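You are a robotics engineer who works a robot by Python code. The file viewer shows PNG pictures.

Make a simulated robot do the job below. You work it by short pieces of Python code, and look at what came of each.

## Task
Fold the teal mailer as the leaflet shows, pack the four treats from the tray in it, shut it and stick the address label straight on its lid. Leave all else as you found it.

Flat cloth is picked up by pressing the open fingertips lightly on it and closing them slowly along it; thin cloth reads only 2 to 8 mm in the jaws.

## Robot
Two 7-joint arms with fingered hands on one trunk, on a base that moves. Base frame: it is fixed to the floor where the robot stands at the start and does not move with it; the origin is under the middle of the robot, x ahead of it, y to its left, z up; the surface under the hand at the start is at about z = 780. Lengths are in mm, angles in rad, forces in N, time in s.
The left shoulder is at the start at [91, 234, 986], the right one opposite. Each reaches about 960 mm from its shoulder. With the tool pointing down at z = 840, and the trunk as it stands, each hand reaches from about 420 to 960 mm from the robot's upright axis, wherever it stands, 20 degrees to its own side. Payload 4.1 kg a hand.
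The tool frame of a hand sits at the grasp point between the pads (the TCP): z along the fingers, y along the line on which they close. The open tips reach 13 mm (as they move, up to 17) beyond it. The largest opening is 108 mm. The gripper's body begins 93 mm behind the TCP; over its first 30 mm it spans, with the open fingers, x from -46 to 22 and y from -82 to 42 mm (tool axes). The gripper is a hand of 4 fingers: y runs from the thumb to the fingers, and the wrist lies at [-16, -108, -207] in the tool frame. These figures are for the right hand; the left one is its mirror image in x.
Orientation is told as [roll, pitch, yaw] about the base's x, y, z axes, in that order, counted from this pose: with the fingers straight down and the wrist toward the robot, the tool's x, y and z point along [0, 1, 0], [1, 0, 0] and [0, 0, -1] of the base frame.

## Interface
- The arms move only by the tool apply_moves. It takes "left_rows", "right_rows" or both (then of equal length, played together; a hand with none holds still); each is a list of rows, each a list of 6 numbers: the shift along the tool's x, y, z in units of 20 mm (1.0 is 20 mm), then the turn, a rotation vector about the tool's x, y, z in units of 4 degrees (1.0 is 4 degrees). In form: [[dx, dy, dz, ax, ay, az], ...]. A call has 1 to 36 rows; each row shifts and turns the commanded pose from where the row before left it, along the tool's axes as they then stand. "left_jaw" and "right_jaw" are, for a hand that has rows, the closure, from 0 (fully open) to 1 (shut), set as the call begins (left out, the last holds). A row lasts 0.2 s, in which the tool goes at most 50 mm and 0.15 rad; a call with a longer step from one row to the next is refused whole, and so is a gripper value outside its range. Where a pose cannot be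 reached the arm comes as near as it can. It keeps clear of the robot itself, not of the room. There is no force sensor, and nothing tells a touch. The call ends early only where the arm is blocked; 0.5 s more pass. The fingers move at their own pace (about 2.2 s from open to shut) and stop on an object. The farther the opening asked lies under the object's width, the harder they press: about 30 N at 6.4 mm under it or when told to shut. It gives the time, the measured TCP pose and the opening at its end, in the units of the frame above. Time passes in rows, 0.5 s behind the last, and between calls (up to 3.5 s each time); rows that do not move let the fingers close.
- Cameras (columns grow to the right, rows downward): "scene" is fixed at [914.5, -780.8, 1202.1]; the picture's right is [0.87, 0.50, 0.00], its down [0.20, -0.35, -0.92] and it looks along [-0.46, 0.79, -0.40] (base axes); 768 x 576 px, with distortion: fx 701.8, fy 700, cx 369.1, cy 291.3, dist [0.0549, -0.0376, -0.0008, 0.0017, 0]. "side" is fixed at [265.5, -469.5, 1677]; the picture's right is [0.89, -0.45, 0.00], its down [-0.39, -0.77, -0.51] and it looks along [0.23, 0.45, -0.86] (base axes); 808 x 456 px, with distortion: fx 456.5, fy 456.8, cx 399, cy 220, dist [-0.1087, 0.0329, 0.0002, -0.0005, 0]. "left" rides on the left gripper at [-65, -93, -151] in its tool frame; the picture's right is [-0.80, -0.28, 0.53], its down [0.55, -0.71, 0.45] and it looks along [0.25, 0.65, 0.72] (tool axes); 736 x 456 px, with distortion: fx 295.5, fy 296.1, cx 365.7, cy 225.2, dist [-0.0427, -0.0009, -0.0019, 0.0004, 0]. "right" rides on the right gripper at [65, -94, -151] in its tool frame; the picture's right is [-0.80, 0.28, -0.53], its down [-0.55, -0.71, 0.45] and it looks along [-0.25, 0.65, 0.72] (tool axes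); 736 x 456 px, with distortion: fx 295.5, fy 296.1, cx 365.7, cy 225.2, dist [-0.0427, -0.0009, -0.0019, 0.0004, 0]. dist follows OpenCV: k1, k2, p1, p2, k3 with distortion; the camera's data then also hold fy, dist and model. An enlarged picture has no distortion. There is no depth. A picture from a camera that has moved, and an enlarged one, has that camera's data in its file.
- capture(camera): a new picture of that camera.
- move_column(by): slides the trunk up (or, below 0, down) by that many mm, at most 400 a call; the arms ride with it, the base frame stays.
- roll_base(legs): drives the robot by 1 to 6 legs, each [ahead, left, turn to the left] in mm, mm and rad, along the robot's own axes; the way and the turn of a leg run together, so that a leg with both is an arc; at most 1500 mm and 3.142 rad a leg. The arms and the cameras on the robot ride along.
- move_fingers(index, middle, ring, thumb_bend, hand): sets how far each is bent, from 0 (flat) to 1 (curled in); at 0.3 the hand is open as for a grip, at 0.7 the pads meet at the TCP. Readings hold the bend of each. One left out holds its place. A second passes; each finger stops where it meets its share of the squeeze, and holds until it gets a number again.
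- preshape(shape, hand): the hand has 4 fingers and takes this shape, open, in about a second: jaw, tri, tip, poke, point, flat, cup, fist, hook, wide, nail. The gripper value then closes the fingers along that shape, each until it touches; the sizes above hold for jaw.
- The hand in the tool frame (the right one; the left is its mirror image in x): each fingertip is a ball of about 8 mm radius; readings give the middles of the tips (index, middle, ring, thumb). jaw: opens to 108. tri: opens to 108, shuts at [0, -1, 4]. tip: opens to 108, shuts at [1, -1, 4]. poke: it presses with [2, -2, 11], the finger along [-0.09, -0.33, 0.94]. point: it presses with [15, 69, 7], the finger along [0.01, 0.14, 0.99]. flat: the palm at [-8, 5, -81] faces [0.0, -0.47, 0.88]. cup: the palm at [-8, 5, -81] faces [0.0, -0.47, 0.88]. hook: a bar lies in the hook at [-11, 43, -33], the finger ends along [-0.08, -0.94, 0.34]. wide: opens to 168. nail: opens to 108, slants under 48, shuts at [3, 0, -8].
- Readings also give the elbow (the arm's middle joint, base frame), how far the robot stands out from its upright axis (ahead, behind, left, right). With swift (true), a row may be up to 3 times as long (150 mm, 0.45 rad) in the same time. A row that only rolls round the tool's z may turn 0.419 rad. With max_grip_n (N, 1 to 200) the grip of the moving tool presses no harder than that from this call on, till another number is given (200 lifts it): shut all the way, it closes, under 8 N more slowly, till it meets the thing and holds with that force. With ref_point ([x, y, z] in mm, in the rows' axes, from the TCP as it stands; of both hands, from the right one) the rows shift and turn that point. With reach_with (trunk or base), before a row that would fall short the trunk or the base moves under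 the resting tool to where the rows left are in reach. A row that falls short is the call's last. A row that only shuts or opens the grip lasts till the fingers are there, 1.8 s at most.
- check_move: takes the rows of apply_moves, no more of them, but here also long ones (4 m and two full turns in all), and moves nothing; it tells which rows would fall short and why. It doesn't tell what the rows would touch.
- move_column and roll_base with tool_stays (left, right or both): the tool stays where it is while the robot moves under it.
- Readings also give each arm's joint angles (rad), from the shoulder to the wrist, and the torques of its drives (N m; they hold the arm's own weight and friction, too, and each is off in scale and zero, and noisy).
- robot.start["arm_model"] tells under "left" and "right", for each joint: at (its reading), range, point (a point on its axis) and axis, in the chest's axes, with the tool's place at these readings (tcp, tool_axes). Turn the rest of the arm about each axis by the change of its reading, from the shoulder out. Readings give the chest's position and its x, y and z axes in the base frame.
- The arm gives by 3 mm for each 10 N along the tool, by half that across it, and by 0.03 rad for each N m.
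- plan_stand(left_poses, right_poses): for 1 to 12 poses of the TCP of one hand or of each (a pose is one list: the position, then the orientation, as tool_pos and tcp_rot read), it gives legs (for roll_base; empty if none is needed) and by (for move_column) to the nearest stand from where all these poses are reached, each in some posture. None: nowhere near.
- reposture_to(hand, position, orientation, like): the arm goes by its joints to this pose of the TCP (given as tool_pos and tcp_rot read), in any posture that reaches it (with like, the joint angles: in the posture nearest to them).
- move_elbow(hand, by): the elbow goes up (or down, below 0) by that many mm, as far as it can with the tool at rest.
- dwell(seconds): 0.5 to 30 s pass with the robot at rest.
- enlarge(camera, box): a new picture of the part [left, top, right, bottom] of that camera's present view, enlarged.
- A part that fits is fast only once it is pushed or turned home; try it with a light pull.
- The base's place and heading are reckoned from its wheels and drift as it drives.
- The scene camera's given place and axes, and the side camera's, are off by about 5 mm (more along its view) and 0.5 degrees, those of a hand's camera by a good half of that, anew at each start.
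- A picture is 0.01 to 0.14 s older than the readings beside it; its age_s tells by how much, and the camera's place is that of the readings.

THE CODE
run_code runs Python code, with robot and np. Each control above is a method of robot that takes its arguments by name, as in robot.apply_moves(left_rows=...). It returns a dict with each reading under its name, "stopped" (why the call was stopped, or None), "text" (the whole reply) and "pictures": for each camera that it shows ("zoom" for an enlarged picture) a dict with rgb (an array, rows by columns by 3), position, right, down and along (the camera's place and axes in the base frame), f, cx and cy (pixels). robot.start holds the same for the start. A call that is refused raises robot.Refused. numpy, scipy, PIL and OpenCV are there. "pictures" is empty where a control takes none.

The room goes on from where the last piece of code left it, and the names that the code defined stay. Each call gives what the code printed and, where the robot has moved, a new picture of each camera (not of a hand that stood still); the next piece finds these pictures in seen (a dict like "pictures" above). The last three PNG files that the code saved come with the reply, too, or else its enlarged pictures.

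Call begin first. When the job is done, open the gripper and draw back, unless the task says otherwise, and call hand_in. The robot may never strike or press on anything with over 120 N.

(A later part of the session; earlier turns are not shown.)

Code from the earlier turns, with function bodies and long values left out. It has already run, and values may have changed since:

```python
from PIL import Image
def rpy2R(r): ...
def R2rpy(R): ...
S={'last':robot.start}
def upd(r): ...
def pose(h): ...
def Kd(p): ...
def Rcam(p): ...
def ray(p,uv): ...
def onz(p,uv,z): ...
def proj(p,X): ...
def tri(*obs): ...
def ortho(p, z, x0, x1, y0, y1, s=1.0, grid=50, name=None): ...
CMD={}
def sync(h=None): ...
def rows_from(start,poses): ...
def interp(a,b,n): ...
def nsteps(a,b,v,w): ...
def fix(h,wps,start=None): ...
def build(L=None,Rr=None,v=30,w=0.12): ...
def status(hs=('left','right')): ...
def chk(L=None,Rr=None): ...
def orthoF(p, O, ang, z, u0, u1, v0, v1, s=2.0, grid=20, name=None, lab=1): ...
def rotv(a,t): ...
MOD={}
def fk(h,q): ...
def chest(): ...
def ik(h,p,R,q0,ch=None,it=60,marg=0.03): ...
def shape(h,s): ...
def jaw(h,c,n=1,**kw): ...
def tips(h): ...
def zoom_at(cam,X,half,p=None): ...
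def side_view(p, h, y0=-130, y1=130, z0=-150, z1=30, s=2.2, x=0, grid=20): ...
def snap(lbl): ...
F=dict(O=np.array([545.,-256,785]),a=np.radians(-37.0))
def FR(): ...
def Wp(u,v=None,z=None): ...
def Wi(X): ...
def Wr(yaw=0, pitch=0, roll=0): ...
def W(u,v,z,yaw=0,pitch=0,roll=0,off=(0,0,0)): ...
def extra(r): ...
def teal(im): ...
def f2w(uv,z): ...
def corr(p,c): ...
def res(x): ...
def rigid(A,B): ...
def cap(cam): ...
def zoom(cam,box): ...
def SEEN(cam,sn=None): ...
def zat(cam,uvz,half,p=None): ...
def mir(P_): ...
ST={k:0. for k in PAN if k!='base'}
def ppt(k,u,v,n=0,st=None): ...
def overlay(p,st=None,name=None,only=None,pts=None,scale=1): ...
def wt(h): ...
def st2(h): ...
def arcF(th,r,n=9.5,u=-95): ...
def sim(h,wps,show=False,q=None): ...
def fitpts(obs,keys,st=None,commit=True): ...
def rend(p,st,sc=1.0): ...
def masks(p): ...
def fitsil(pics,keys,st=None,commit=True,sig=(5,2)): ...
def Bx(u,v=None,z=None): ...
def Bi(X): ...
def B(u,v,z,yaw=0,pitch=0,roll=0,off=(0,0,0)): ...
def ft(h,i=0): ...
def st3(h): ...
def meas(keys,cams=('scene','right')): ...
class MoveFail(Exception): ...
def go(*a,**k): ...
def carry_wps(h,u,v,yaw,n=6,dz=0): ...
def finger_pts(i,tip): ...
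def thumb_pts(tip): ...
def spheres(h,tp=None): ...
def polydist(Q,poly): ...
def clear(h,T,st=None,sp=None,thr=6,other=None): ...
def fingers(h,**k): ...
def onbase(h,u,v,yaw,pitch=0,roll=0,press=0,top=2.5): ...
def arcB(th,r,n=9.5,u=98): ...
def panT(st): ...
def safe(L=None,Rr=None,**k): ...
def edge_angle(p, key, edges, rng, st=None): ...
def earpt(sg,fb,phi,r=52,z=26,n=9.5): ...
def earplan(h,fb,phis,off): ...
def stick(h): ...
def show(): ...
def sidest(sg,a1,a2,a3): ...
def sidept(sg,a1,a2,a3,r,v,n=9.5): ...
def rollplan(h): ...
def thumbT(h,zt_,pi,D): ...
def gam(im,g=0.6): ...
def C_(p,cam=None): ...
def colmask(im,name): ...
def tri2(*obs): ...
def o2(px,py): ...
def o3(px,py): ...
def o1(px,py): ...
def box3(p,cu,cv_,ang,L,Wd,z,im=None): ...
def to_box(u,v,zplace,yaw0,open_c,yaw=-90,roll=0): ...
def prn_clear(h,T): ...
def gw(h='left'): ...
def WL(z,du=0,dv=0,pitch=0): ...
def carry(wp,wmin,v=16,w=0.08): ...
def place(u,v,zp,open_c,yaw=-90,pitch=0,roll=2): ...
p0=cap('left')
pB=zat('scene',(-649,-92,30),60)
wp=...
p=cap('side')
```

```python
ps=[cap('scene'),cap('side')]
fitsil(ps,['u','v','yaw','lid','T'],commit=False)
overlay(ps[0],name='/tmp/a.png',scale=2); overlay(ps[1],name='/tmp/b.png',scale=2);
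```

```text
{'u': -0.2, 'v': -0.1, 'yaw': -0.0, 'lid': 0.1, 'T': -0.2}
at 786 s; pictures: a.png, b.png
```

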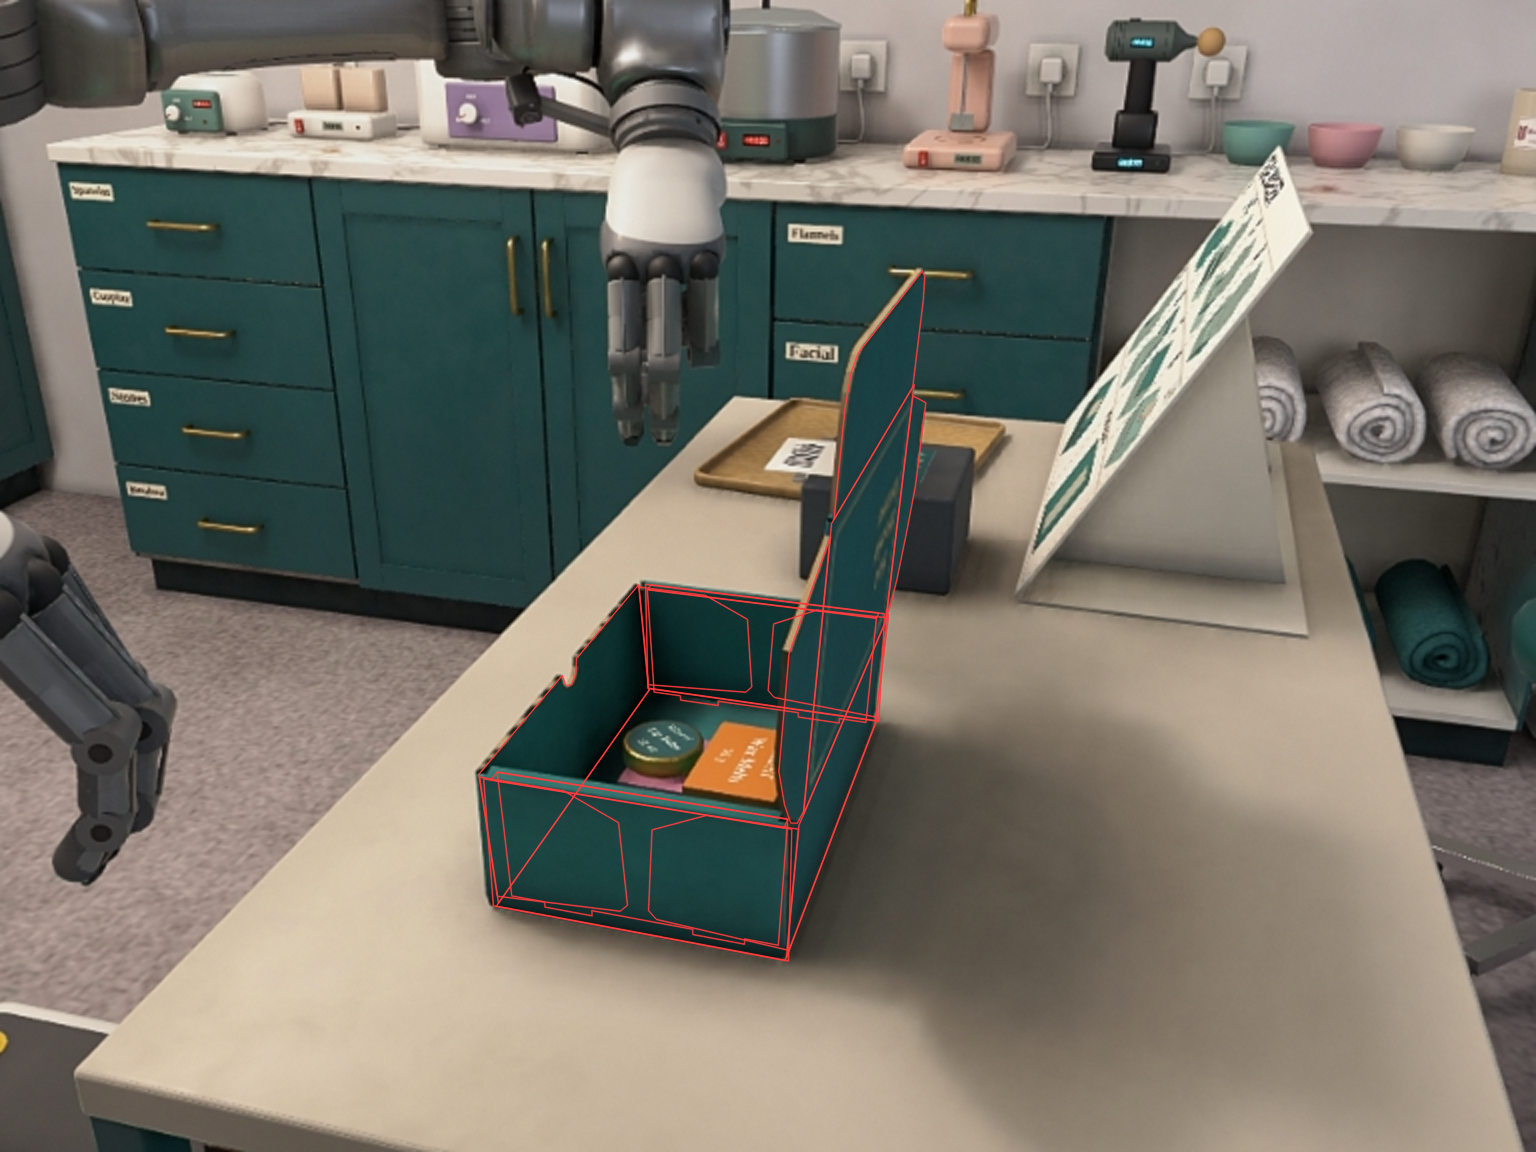

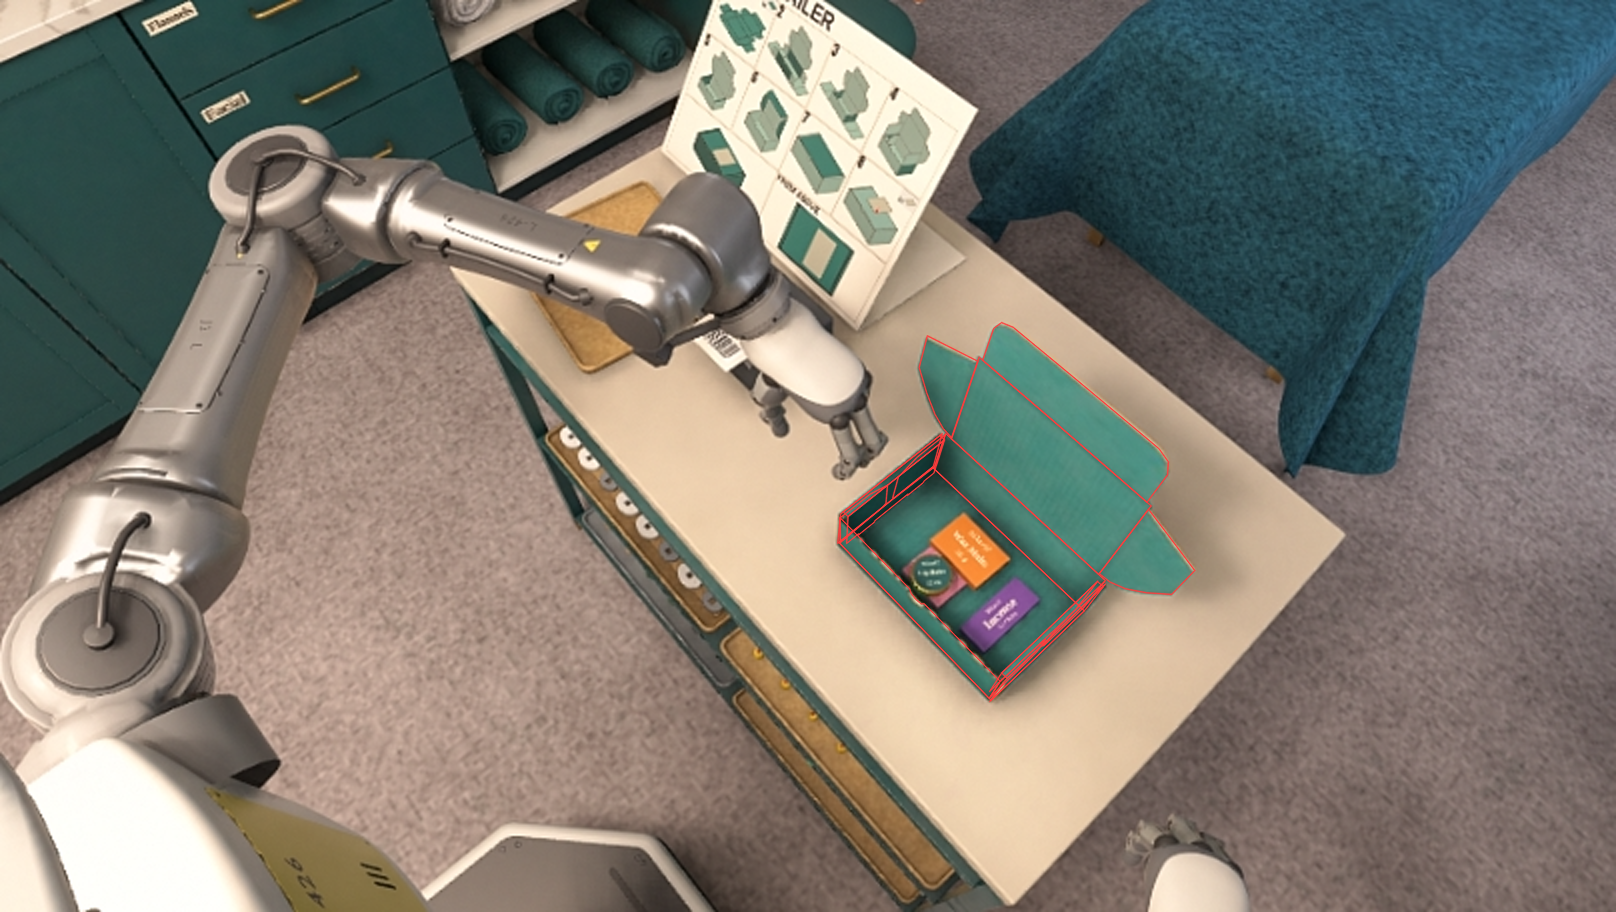

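```python
def stx(**k):
    s=dict(ST); s.update(k); return s
def tuckpose(T,lid,pitch,u0=-20,roll=25,r=48):
    s=stx(T=T,lid=lid); return W(*ppt('T',u0,282+r,0,s),ST['yaw'],pitch,roll,off=(0,0,4)),s
tri_shut={'right':[[9,10,4],[-10,10,4],[-28,-5,-70],[1,-10,3]],'left':[[-9,10,4],[10,10,4],[28,-5,-70],[-1,-10,3]]}
st3('right'); print(S['last']['left_fingertips'])
TP=[(0,0,12),(15,-1,22),(30,-4,32),(50,-8,45),(70,-12,58),(90,-16,70),(105,-18,78),(118,-20,84)]
for u0,roll in ((-20,0),(-20,20),(-20,40),(20,20)):
    wp=[W(200,-120,320,10,10,0),W(u0,80,330,0,12,roll)]+[tuckpose(*t,u0=u0,roll=roll)[0] for t in TP]
    print(u0,roll,sim('right',wp))
for pit in (0,20,35):
    Th=B(-109,-35,62,-90,pit,0,off=(0,0,4)); spl=spheres('left',tri_shut['left'])
    print(pit,sim('left',[Th]),clear('left',Th,sp=spl,thr=8),prn_clear('left',Th))
    for t in TP[-3:]:
        T,s=tuckpose(*t,roll=20); print('   ',t,np.round(Wi(T[0])),clear('right',T,s,sp=spheres('right',tri_shut['right']),thr=25,other=(Th,spl)))
```

```text
right tcp [ 301.3 -148.9  151.7] err [1.3 1.1 1.7] tips [[281.6, -126.1, 149.8], [296.7, -117.5, 150.9], [313.5, -110.5, 154.0], [315.9, -174.6, 146.3]] w 41.5 q [ 0.64  1.58 -0.78  2.45  0.93 -0.85  0.87]
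[[-9.9, 34.5, 3.4], [9.2, 34.6, 4.7], [26.7, -8.7, -60.3], [2.7, -34.9, 2.8]]
-20 0 (4.4, 0.03, [1.15, 0.42, -1.59, 1.32, -0.92, -1.53, 2.13], [[296.0, -240.0, 215.0], [221.0, -180.0, 161.0], [-4.0, -139.0, 112.0], [-4.0, -92.0, 140.0]])
-20 20 (4.4, 0.03, [0.82, 0.46, -1.03, 1.32, -1.53, -0.88, 2.38], [[345.0, -302.0, 130.0], [279.0, -219.0, 98.0], [67.0, -121.0, 110.0], [52.0, -77.0, 138.0]])
-20 40 (4.4, 0.03, [0.51, -0.12, -0.1, 1.28, -0.7, 0.49, 0.89], [[174.0, -402.0, 30.0], [141.0, -297.0, 20.0], [128.0, -80.0, 105.0], [100.0, -43.0, 135.0]])
20 20 (4.4, 0.03, [0.72, 0.49, -0.87, 1.37, -1.67, -0.75, 2.44], [[366.0, -329.0, 108.0], [307.0, -239.0, 83.0], [107.0, -121.0, 110.0], [92.0, -77.0, 138.0]])
0 (0.0, 0.55, [1.17, 0.87, -1.11, 1.65, 1.81, -1.05, -0.69], [[-442.0, -277.0, 303.0], [-371.0, -193.0, 298.0], [-217.0, -19.0, 273.0], [-184.0, -19.0, 229.0]]) thT/L1:-3 midT/L3:-3 idxT/L3:-3 thD/L1:-1 thT/FL:-1 thD/L2:0 thD/FL:1 thT/L2:2 midT/FL:2 ('thP', 142.4)
    (90, -16, 70) [-19.  72. 222.] midT/T:0 thT/T:0 idxT/T:1 thD/T:3 idxD/T:6 midD/T:7 thM/T:9 ringM/T:11 idxM/T:13
    (105, -18, 78) [-19.  74. 209.] midT/T:0 thT/T:0 idxT/T:1 thD/T:2 idxD/T:6 midD/T:7 thM/T:8 ringM/T:12 idxM/T:14
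    (118, -20, 84) [-19.  78. 198.] midT/T:-0 thT/T:0 idxT/T:1 thD/T:1 thM/T:7 midD/T:7 idxD/T:7 wrist/F:9 ringM/T:12
20 (0.1, 0.55, [0.98, 0.88, -0.89, 1.58, 2.06, -0.99, -1.0], [[-465.0, -309.0, 251.0], [-411.0, -212.0, 251.0], [-283.0, -19.0, 223.0], [-237.0, -19.0, 193.0]]) thT/L1:-4 idxT/L3:-3 midT/L3:-3 thT/FL:-1 idxD/L3:0 idxT/L2:0 midT/L2:0 thD/L1:1 idxT/FL:1 ('wrist', 95.4)
    (90, -16, 70) [-19.  72. 222.] midT/T:0 thT/T:0 idxT/T:1 thD/T:3 idxD/T:6 midD/T:7 thM/T:9 ringM/T:11 idxM/T:13
    (105, -18, 78) [-19.  74. 209.] midT/T:0 thT/T:0 idxT/T:1 thD/T:2 idxD/T:6 midD/T:7 thM/T:8 ringM/T:12 idxM/T:14
    (118, -20, 84) [-19.  78. 198.] midT/T:-0 thT/T:0 idxT/T:1 thD/T:1 thM/T:7 midD/T:7 idxD/T:7 wrist/F:9 ringM/T:12
35 (0.1, 0.53, [0.82, 0.81, -0.68, 1.46, 2.23, -1.06, -1.22], [[-460.0, -330.0, 200.0], [-424.0, -226.0, 200.0], [-319.0, -19.0, 173.0], [-266.0, -19.0, 156.0]]) thT/L1:-5 idxT/L3:-4 midT/L3:-4 idxD/L3:-2 thT/FL:-2 idxT/L2:-2 midT/L2:-2 idxD/L2:-1 midD/L3:-1 ('wrist', 46.0)
    (90, -16, 70) [-19.  72. 222.] midT/T:0 thT/T:0 idxT/T:1 thD/T:3 idxD/T:6 midD/T:7 thM/T:9 ringM/T:11 idxM/T:13
    (105, -18, 78) [-19.  74. 209.] midT/T:0 thT/T:0 idxT/T:1 thD/T:2 idxD/T:6 midD/T:7 thM/T:8 ringM/T:12 idxM/T:14
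    (118, -20, 84) [-19.  78. 198.] midT/T:-0 thT/T:0 idxT/T:1 thD/T:1 thM/T:7 midD/T:7 idxD/T:7 wrist/F:9 ringM/T:12
at 786 s; pictures: none, as the robot has not moved
```

```python
def simv(h,wps,q=None):
    q=np.array(S['last'][h+'_joint angles'] if q is None else q); cur=CMD[h]; rng=MOD[h]['rng']
    for T in wps:
        worst=0; mm=9; j=0
        for s in interp(cur,T,max(1,nsteps(cur,T,30,0.12))):
            q,e,a,pts=ik(h,*s,q,it=25); worst=max(worst,e+a*200); m=np.minimum(q-rng[:,0],rng[:,1]-q)
            if m.min()<mm: mm=m.min(); j=m.argmin()
        cur=T; print('  ',np.round(Wi(T[0])),'err %.1f margin %.2f j%d'%(worst,mm,j+1),np.round(q,2),np.round(Wi(pts[3:6])).tolist())
print(MOD['right']['rng'].T)
for u0,roll in ((-20,10),(-20,30)):
    wp=[W(220,-40,300,15,10,0),W(u0,80,330,0,12,roll)]+[tuckpose(*t,u0=u0,roll=roll)[0] for t in TP]
    print(u0,roll); simv('right',wp); print(chk(Rr=wp)['text'].split('\n')[0])
```

```text
[[-1.15192 -0.40143 -2.56563  0.03491 -2.86234 -2.00713 -3.00197]
 [ 2.96706  2.56563  2.56563  2.51327  2.86234  2.00713  3.00197]]
-20 10
   [220. -40. 300.] err 0.0 margin 0.09 j4 [ 1.16  1.24 -0.81  2.2   1.06 -1.3   1.  ] [[542.0, -355.0, 375.0], [456.0, -291.0, 401.0], [273.0, -173.0, 485.0]]
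   [-20.  80. 330.] err 0.0 margin 0.35 j4 [ 1.49  0.58 -1.02  1.63  0.81 -1.43  1.34] [[316.0, -213.0, 380.0], [223.0, -159.0, 406.0], [32.0, -68.0, 504.0]]
   [-19.  85. 264.] err 0.0 margin 0.60 j6 [ 1.39  0.57 -1.06  1.64  0.7  -1.37  1.38] [[322.0, -215.0, 338.0], [228.0, -159.0, 354.0], [33.0, -63.0, 438.0]]
   [-19.  75. 263.] err 0.0 margin 0.65 j6 [ 1.33  0.59 -1.11  1.76  0.47 -1.35  1.48] [[338.0, -221.0, 317.0], [239.0, -173.0, 327.0], [33.0, -101.0, 409.0]]
   [-19.  72. 259.] err 0.0 margin 0.67 j6 [ 1.27  0.6  -1.16  1.81  0.21 -1.32  1.56] [[347.0, -228.0, 294.0], [246.0, -182.0, 296.0], [33.0, -127.0, 372.0]]
   [-19.  69. 250.] err 0.0 margin 0.69 j4 [ 1.18  0.59 -1.23  1.81 -0.14 -1.28  1.66] [[353.0, -238.0, 260.0], [253.0, -192.0, 252.0], [33.0, -149.0, 316.0]]
   [-19.  69. 237.] err 0.0 margin 0.74 j4 [ 1.1   0.57 -1.28  1.73 -0.5  -1.23  1.79] [[354.0, -250.0, 228.0], [258.0, -199.0, 207.0], [33.0, -159.0, 252.0]]
   [-19.  72. 222.] err 0.0 margin 0.80 j6 [ 1.04  0.54 -1.32  1.59 -0.82 -1.2   1.96] [[349.0, -259.0, 202.0], [261.0, -200.0, 170.0], [33.0, -154.0, 189.0]]
   [-19.  74. 209.] err 0.0 margin 0.79 j6 [ 1.02  0.5  -1.35  1.46 -1.03 -1.22  2.1 ] [[341.0, -263.0, 188.0], [260.0, -199.0, 149.0], [33.0, -145.0, 145.0]]
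   [-19.  78. 198.] err 0.0 margin 0.76 j6 [ 1.01  0.47 -1.37  1.34 -1.18 -1.25  2.21] [[330.0, -265.0, 179.0], [257.0, -196.0, 135.0], [33.0, -133.0, 111.0]]
every row is in reach
-20 30
   [220. -40. 300.] err 0.0 margin 0.09 j4 [ 1.16  1.24 -0.81  2.2   1.06 -1.3   1.  ] [[542.0, -355.0, 375.0], [456.0, -291.0, 401.0], [273.0, -173.0, 485.0]]
   [-20.  80. 330.] err 0.0 margin 0.35 j4 [ 1.31  0.64 -0.86  1.71  0.8  -1.19  1.41] [[357.0, -226.0, 325.0], [271.0, -167.0, 359.0], [98.0, -61.0, 475.0]]
   [-18.  85. 263.] err 0.0 margin 0.80 j4 [ 1.21  0.62 -0.9   1.71  0.7  -1.12  1.42] [[362.0, -235.0, 283.0], [275.0, -172.0, 306.0], [100.0, -57.0, 408.0]]
   [-18.  75. 262.] err 0.0 margin 0.71 j4 [ 1.12  0.63 -0.92  1.8   0.44 -1.06  1.48] [[374.0, -247.0, 254.0], [283.0, -188.0, 274.0], [100.0, -90.0, 381.0]]
   [-18.  72. 258.] err 0.0 margin 0.69 j4 [ 1.04  0.61 -0.92  1.83  0.18 -0.98  1.52] [[377.0, -260.0, 222.0], [285.0, -201.0, 237.0], [100.0, -110.0, 346.0]]
   [-18.  70. 250.] err 0.0 margin 0.69 j4 [ 0.91  0.56 -0.91  1.79 -0.18 -0.84  1.56] [[373.0, -283.0, 173.0], [283.0, -219.0, 183.0], [100.0, -128.0, 294.0]]
   [-18.  69. 237.] err 0.1 margin 0.77 j4 [ 0.76  0.46 -0.82  1.68 -0.61 -0.62  1.65] [[353.0, -316.0, 117.0], [273.0, -240.0, 122.0], [100.0, -133.0, 236.0]]
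   [-18.  72. 222.] err 0.0 margin 0.63 j2 [ 0.58  0.23 -0.5   1.49 -1.32 -0.23  1.94] [[291.0, -365.0, 51.0], [235.0, -270.0, 55.0], [100.0, -126.0, 178.0]]
   [-18.  74. 209.] err 0.0 margin 0.41 j7 [ 0.67  0.39 -0.66  1.4  -1.83 -0.42  2.59] [[340.0, -339.0, 87.0], [284.0, -244.0, 76.0], [100.0, -116.0, 139.0]]
   [-18.  79. 197.] err 0.0 margin 0.25 j7 [ 0.74  0.45 -0.81  1.3  -1.93 -0.62  2.75] [[351.0, -320.0, 111.0], [297.0, -227.0, 88.0], [100.0, -103.0, 108.0]]
every row is in reach
at 786 s; pictures: scene, side
```

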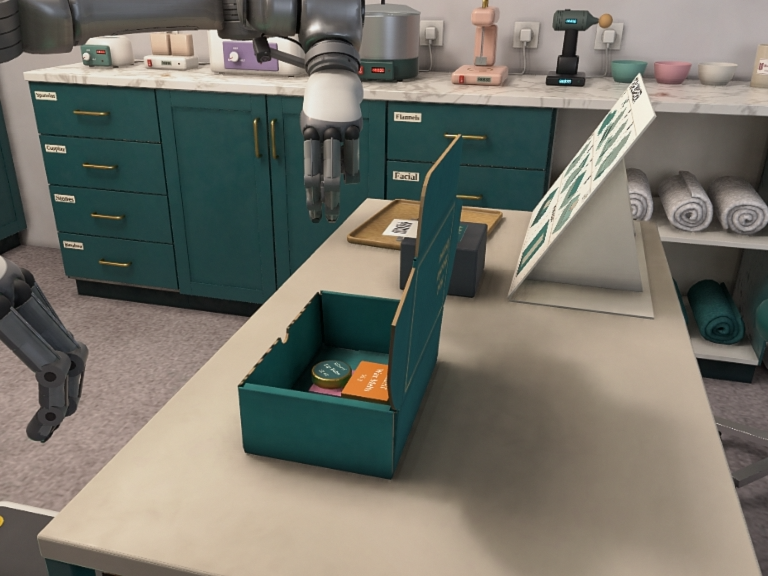

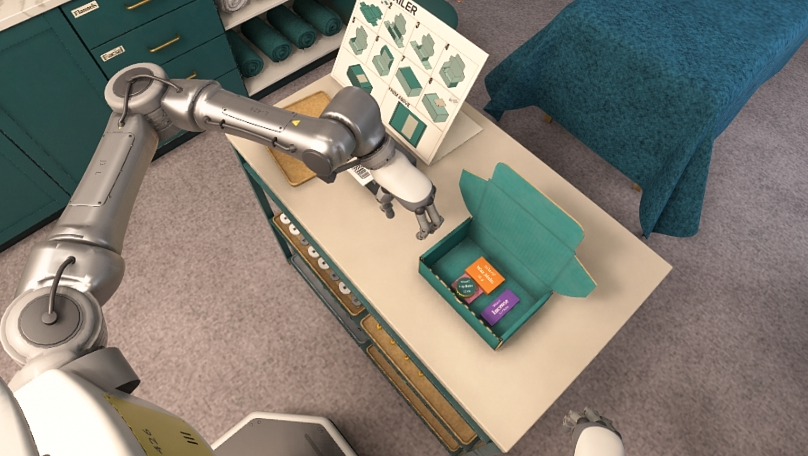

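```python
U0,RL=-5,8
TP=[(0,0,12),(15,-1,21),(30,-4,30),(50,-8,43),(70,-13,55),(90,-18,66),(105,-21,73),(118,-23,78)]
Th=lambda z: B(-109,-38,z,-90,15,0,off=(0,0,4)); spl=spheres('left',tri_shut['left'])
for t in TP[-3:]:
    T,s=tuckpose(*t,u0=U0,roll=RL); print('   ',t,np.round(Wi(T[0])),clear('right',T,s,sp=spheres('right',tri_shut['right']),thr=30,other=(Th(60),spl)).split(' ')[5:])
shape('right','tri')
jaw('left',0.66); jaw('right',0.66)
safe(L=[Th(130),Th(95)],v=25); go(L=[Th(62)],v=8); st3('left')
safe(Rr=[W(220,-30,300,15,10,0),W(U0+60,60,335,0,12,RL),W(U0,85,325,0,12,RL)],v=30); st3('right')
```

```text
(90, -18, 66) [ -4.  77. 222.] ['midD/T:7', 'thM/T:9', 'idxM/T:13', 'midM/T:16']
    (105, -21, 73) [ -4.  81. 209.] ['midD/T:7', 'thM/T:8', 'idxM/T:14', 'midM/T:17']
    (118, -23, 78) [ -4.  85. 197.] ['thM/T:7', 'midD/T:7', 'idxM/T:15', 'midM/T:17']
left tcp [-107.3  -36.2   65.3] err [ 2.7  1.8 -0.6] tips [[-81.4, -44.8, 67.7], [-81.2, -26.2, 68.0], [-130.6, -9.6, 121.6], [-133.0, -34.5, 56.2]] w 37.8 q [ 1.01  0.89 -0.93  1.63  1.98 -0.99 -0.89]
right tcp [ -2.3  85.7 325.5] err [2.7 0.7 0.5] tips [[-11.5, 111.8, 327.2], [5.8, 113.0, 326.5], [32.3, 66.2, 378.9], [-0.6, 60.5, 316.3]] w 36.4 q [ 1.5   0.61 -1.01  1.64  0.81 -1.46  1.31]
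at 798 s; pictures: scene, right, left, side
```

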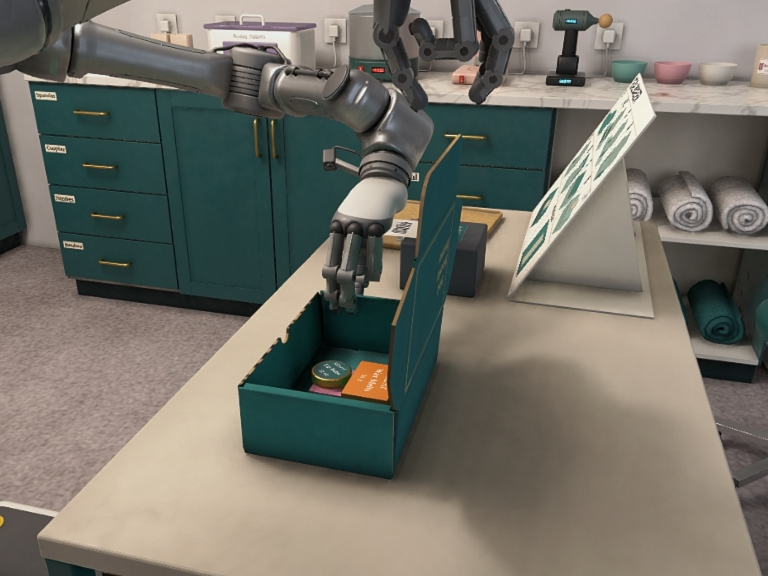

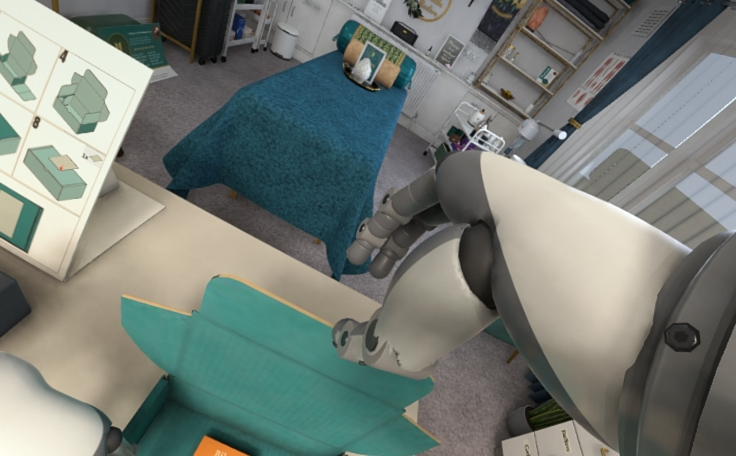

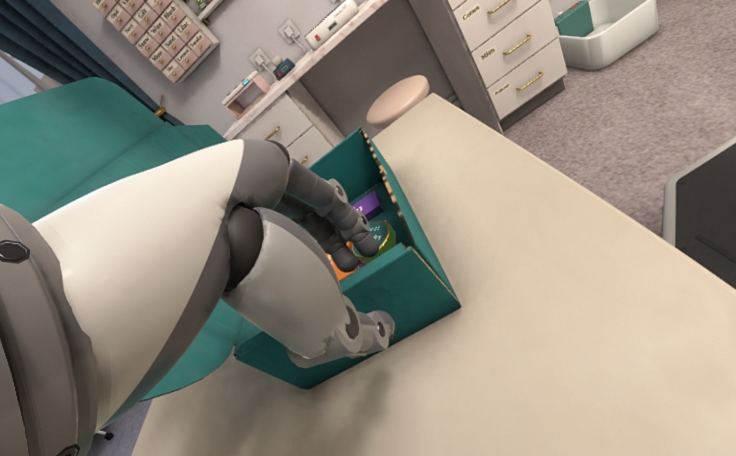

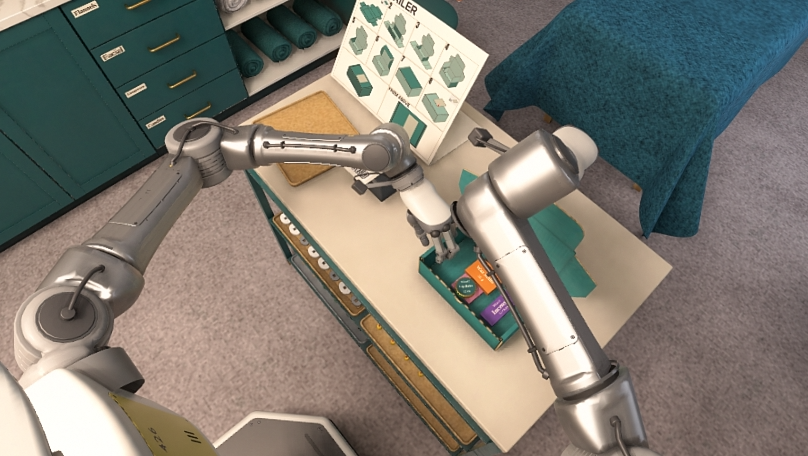

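```python
Th=lambda z: B(-111,-39,z,-90,15,0,off=(0,0,4))
go(L=[Th(58)],v=5); jaw('left',1.0,n=6,max_grip_n=18); st3('left')
go(L=[Th(54.5)],v=2); st3('left')
T0,s=tuckpose(*TP[0],u0=U0,roll=RL)
go(Rr=[(T0[0]+[0,0,25],T0[1])],v=15); go(Rr=[T0],v=6); st3('right')
jaw('right',1.0,n=6,max_grip_n=25); st3('right')
```

```text
left tcp [-110.1  -36.4   60.5] err [ 2.   2.6 -1.4] tips [[-101.1, -45.9, 58.3], [-100.5, -27.6, 58.5], [-132.7, -9.0, 128.3], [-120.3, -35.9, 54.7]] w 4.2 q [ 1.02  0.9  -0.93  1.64  1.98 -0.99 -0.88]
left tcp [-109.9  -36.3   60.2] err [2.1 2.7 1.8] tips [[-101.0, -45.8, 58.0], [-100.5, -27.3, 58.6], [-132.6, -9.4, 128.2], [-120.2, -35.8, 54.4]] w 4.0 q [ 1.02  0.9  -0.93  1.64  1.97 -0.99 -0.88]
right tcp [ -2.3  86.3 264. ] err [2.1 1.6 0. ] tips [[-11.5, 112.3, 265.7], [5.8, 113.5, 265.0], [32.5, 66.7, 317.3], [-0.6, 61.0, 254.7]] w 36.4 q [ 1.4   0.59 -1.05  1.67  0.71 -1.41  1.35]
right tcp [ -3.6  85.3 264.6] err [0.9 0.6 0.6] tips [[-12.8, 90.2, 262.5], [6.7, 89.3, 260.6], [32.0, 66.2, 327.3], [-5.2, 76.4, 259.3]] w 0.1 q [ 1.4   0.59 -1.05  1.67  0.71 -1.42  1.35]
at 809 s; pictures: scene, right, left, side
```

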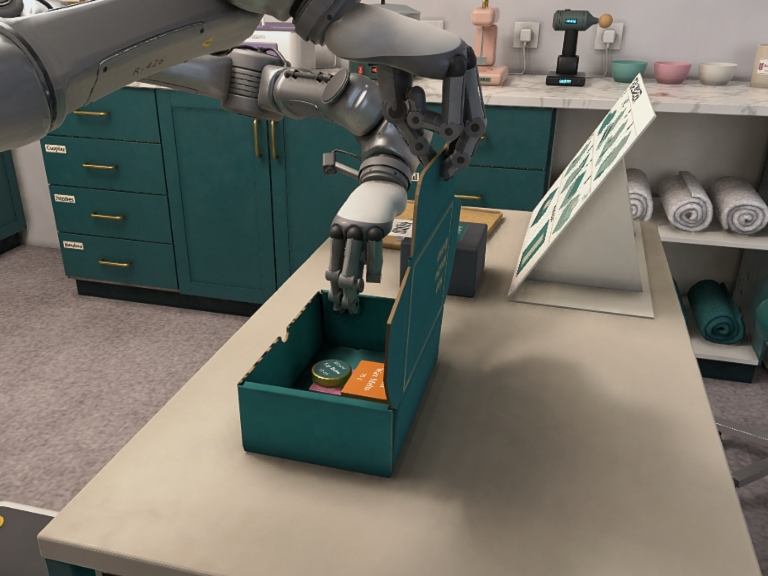

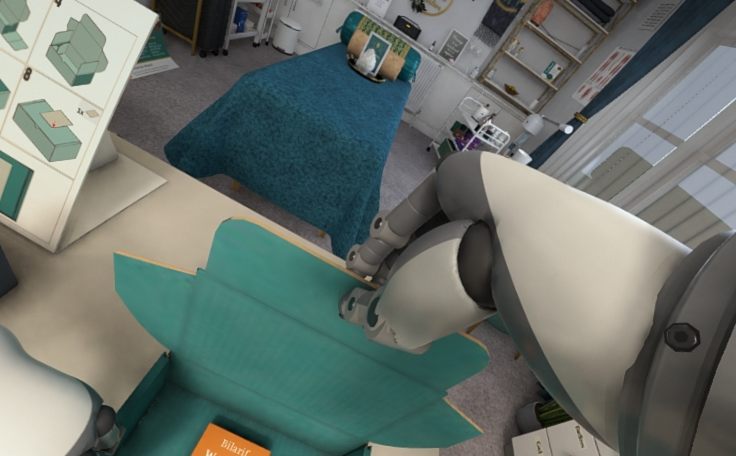

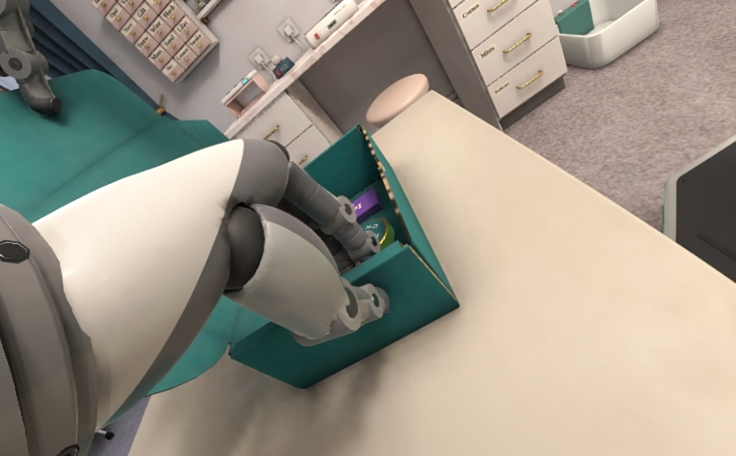

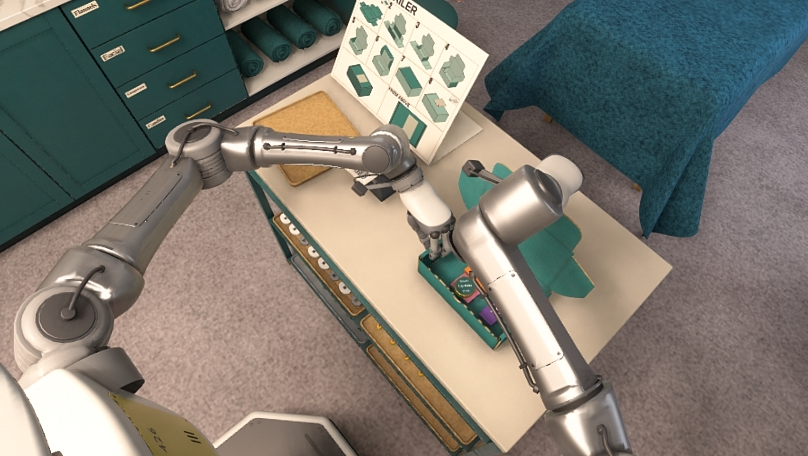

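```python
def tk(T,lid,pitch): return tuckpose(T,lid,pitch,u0=U0,roll=RL)[0]
go(Rr=[tk(8,7,30)],v=8,w=0.06); st3('right')
go(Rr=[tk(20,5,36),tk(32,1,40)],v=5,w=0.05); st3('right'); st3('left')
p=cap('scene'); overlay(p,stx(T=32,lid=1),name='/tmp/a.png',scale=2,only=['T','lid','B']);
```

```text
right tcp [ -3.1  54.  262.4] err [ 1.4 -0.1 -0.1] tips [[-12.3, 59.2, 261.9], [5.6, 59.5, 259.7], [33.9, 17.2, 317.5], [-4.1, 45.0, 255.4]] w 0.1 q [ 1.29  0.64 -1.13  1.91  0.29 -1.42  1.53]
right tcp [ -2.1  52.8 261.5] err [ 2.3 -1.2  4.5] tips [[-11.8, 58.9, 262.2], [7.2, 60.8, 260.2], [34.5, 6.9, 309.5], [-3.6, 46.9, 254.8]] w 0.1 q [ 1.24  0.64 -1.2   1.92  0.03 -1.39  1.6 ]
left tcp [-110.7  -37.2   61.4] err [1.3 1.8 3. ] tips [[-101.2, -46.8, 58.7], [-101.3, -28.2, 59.8], [-133.4, -10.4, 129.4], [-121.5, -37.0, 56.0]] w 3.8 q [ 1.02  0.89 -0.93  1.64  1.97 -0.99 -0.89]
at 812 s; pictures: scene, right, side, a.png
```

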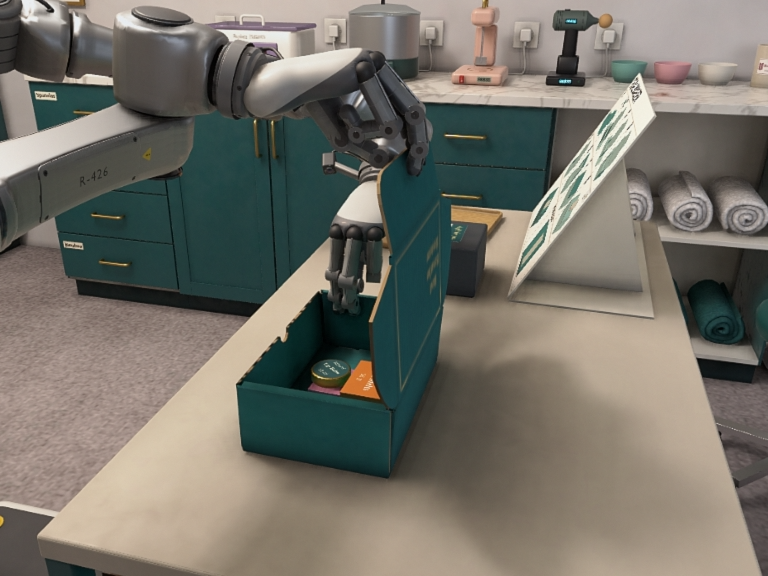

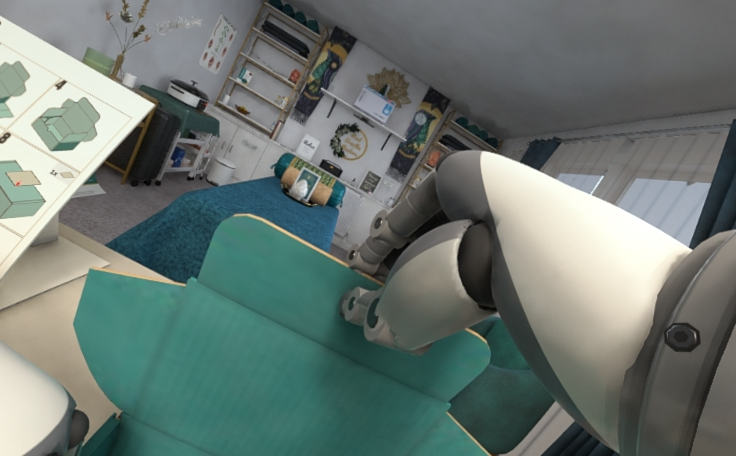

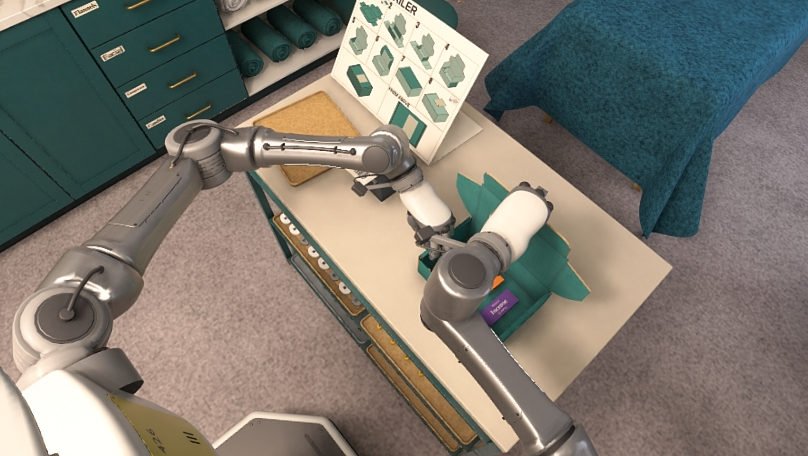

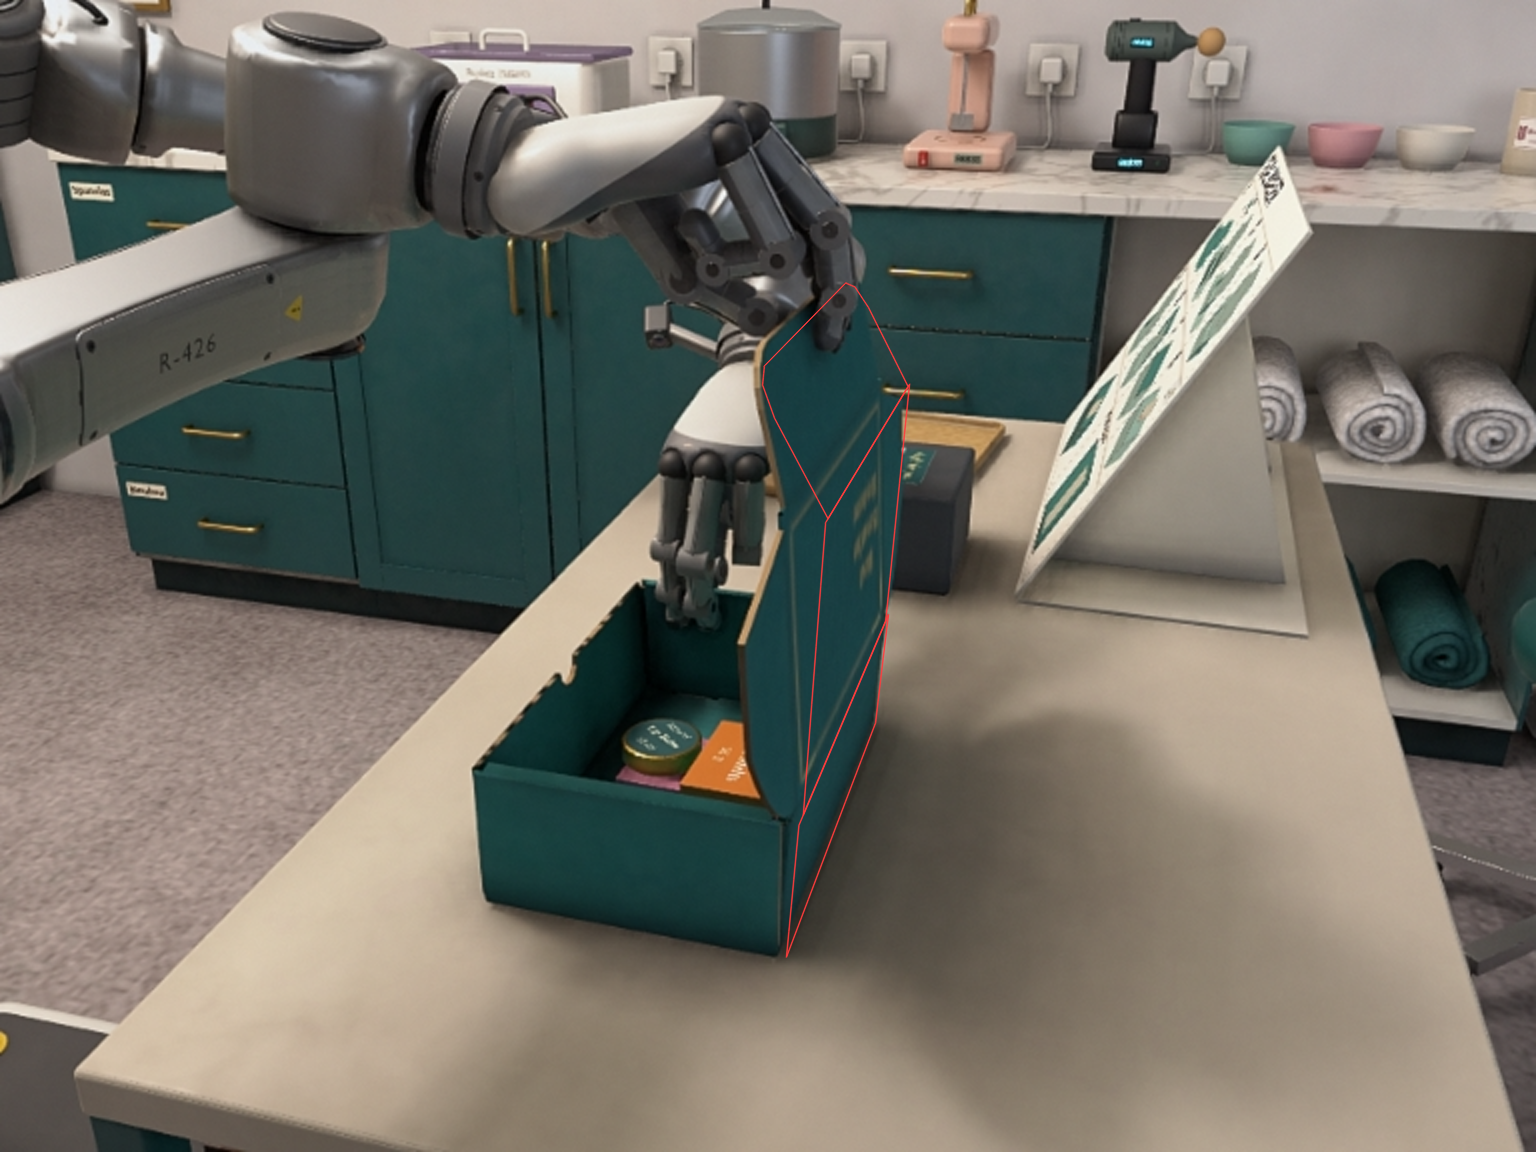

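```python
def vis(name='/tmp/a.png',only=['T','lid','B','DL','DR','F','R1'],cam='scene',p=None,crop=(400,100,1100,1000)):
    p=p or cap(cam); im=overlay(p,scale=2,only=only); 
    if crop: im=im[crop[1]:crop[3],crop[0]:crop[2]]
    Image.fromarray(im).save(name)
ST.update(lid=8,T=4,yaw=-1,v=-1)
ps=[cap('side'),cap('right')]
fitsil(ps,['u','v','yaw','lid','T'],commit=True)
vis('/tmp/a.png'); overlay(ps[1],name='/tmp/b.png')
jaw('right',1.0,n=2,max_grip_n=200); st3('right')
```

```text
{'u': -0.8, 'v': -2.9, 'yaw': -2.0, 'lid': 8.6, 'T': 5.7}
right tcp [ -2.7  55.8 261.4] err [ 2.9 -1.1  4.4] tips [[-14.8, 61.2, 262.9], [5.0, 62.3, 260.4], [35.6, 11.2, 309.3], [-4.0, 49.9, 254.7]] w 0.1 q [ 1.24  0.64 -1.2   1.92  0.03 -1.39  1.6 ]
at 813 s; pictures: scene, side, a.png, b.png
```

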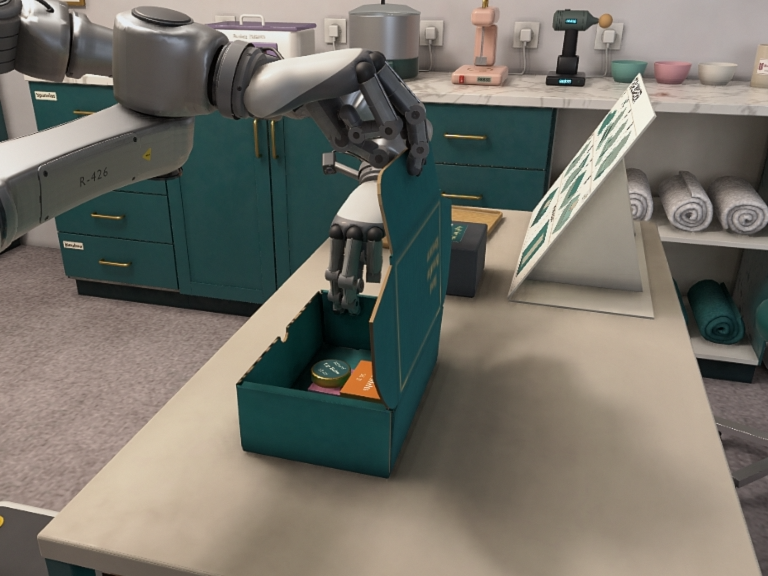

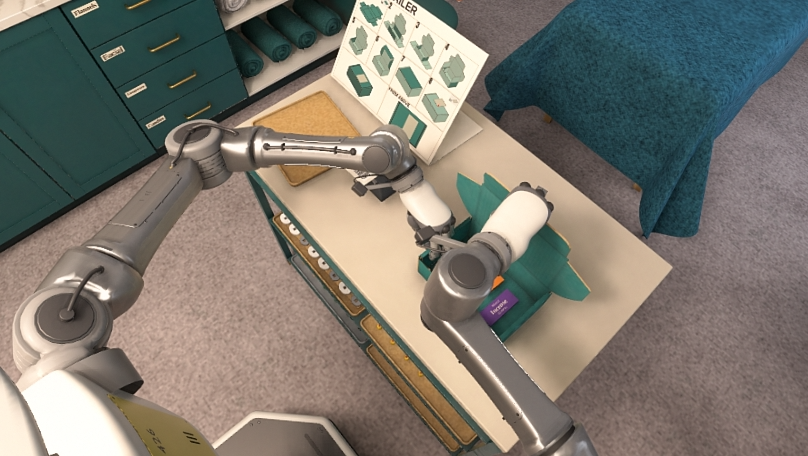

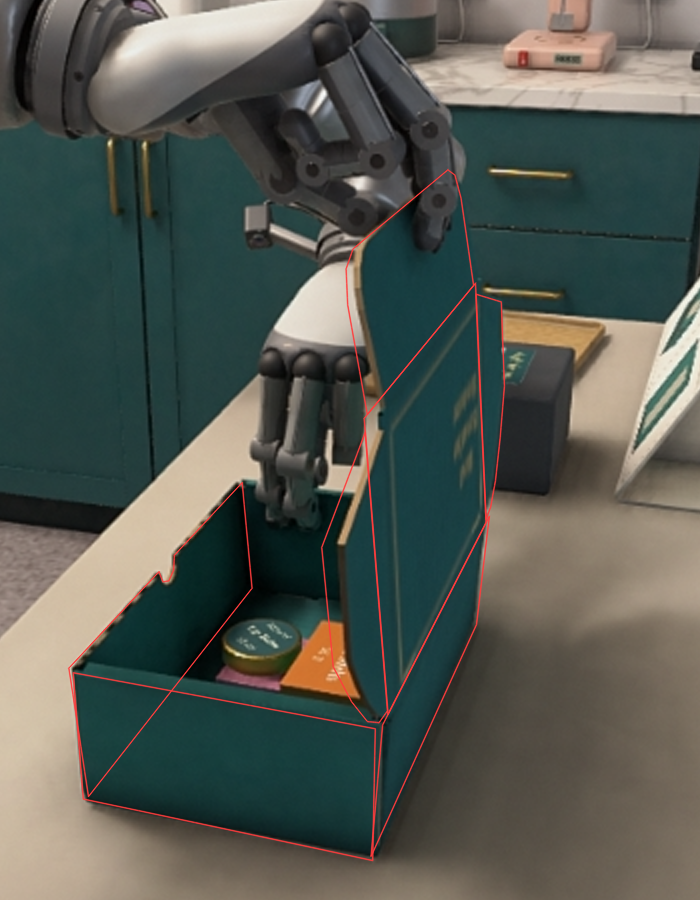

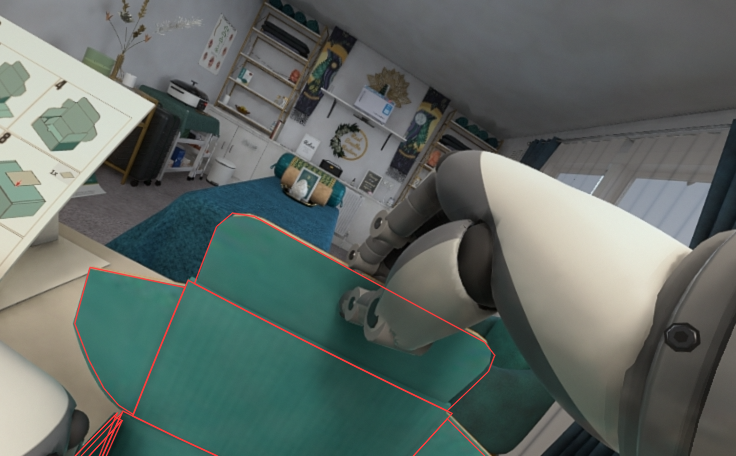

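```python
ST.update(u=-0.5,v=-2,yaw=-1)
for t in [(42,-2,44),(52,-5,48)]:
    go(Rr=[tk(*t)],v=4,w=0.05); st3('right')
ST.update(T=52,lid=-5); vis()
```

```text
right tcp [ -2.3  54.1 261.2] err [ 2.1 -2.1  8.1] tips [[-14.3, 59.7, 263.2], [5.6, 60.3, 260.7], [34.3, 4.6, 305.5], [-3.8, 49.2, 252.9]] w 0.1 q [ 1.21  0.63 -1.22  1.91 -0.08 -1.4   1.63]
right tcp [ -1.8  57.3 256.2] err [ 2.7 -1.5  7.9] tips [[-12.3, 63.6, 257.3], [7.6, 63.3, 256.4], [35.0, 4.9, 296.8], [-3.2, 53.1, 247.6]] w 0.1 q [ 1.2   0.63 -1.25  1.89 -0.19 -1.38  1.67]
at 815 s; pictures: scene, right, side, a.png
```

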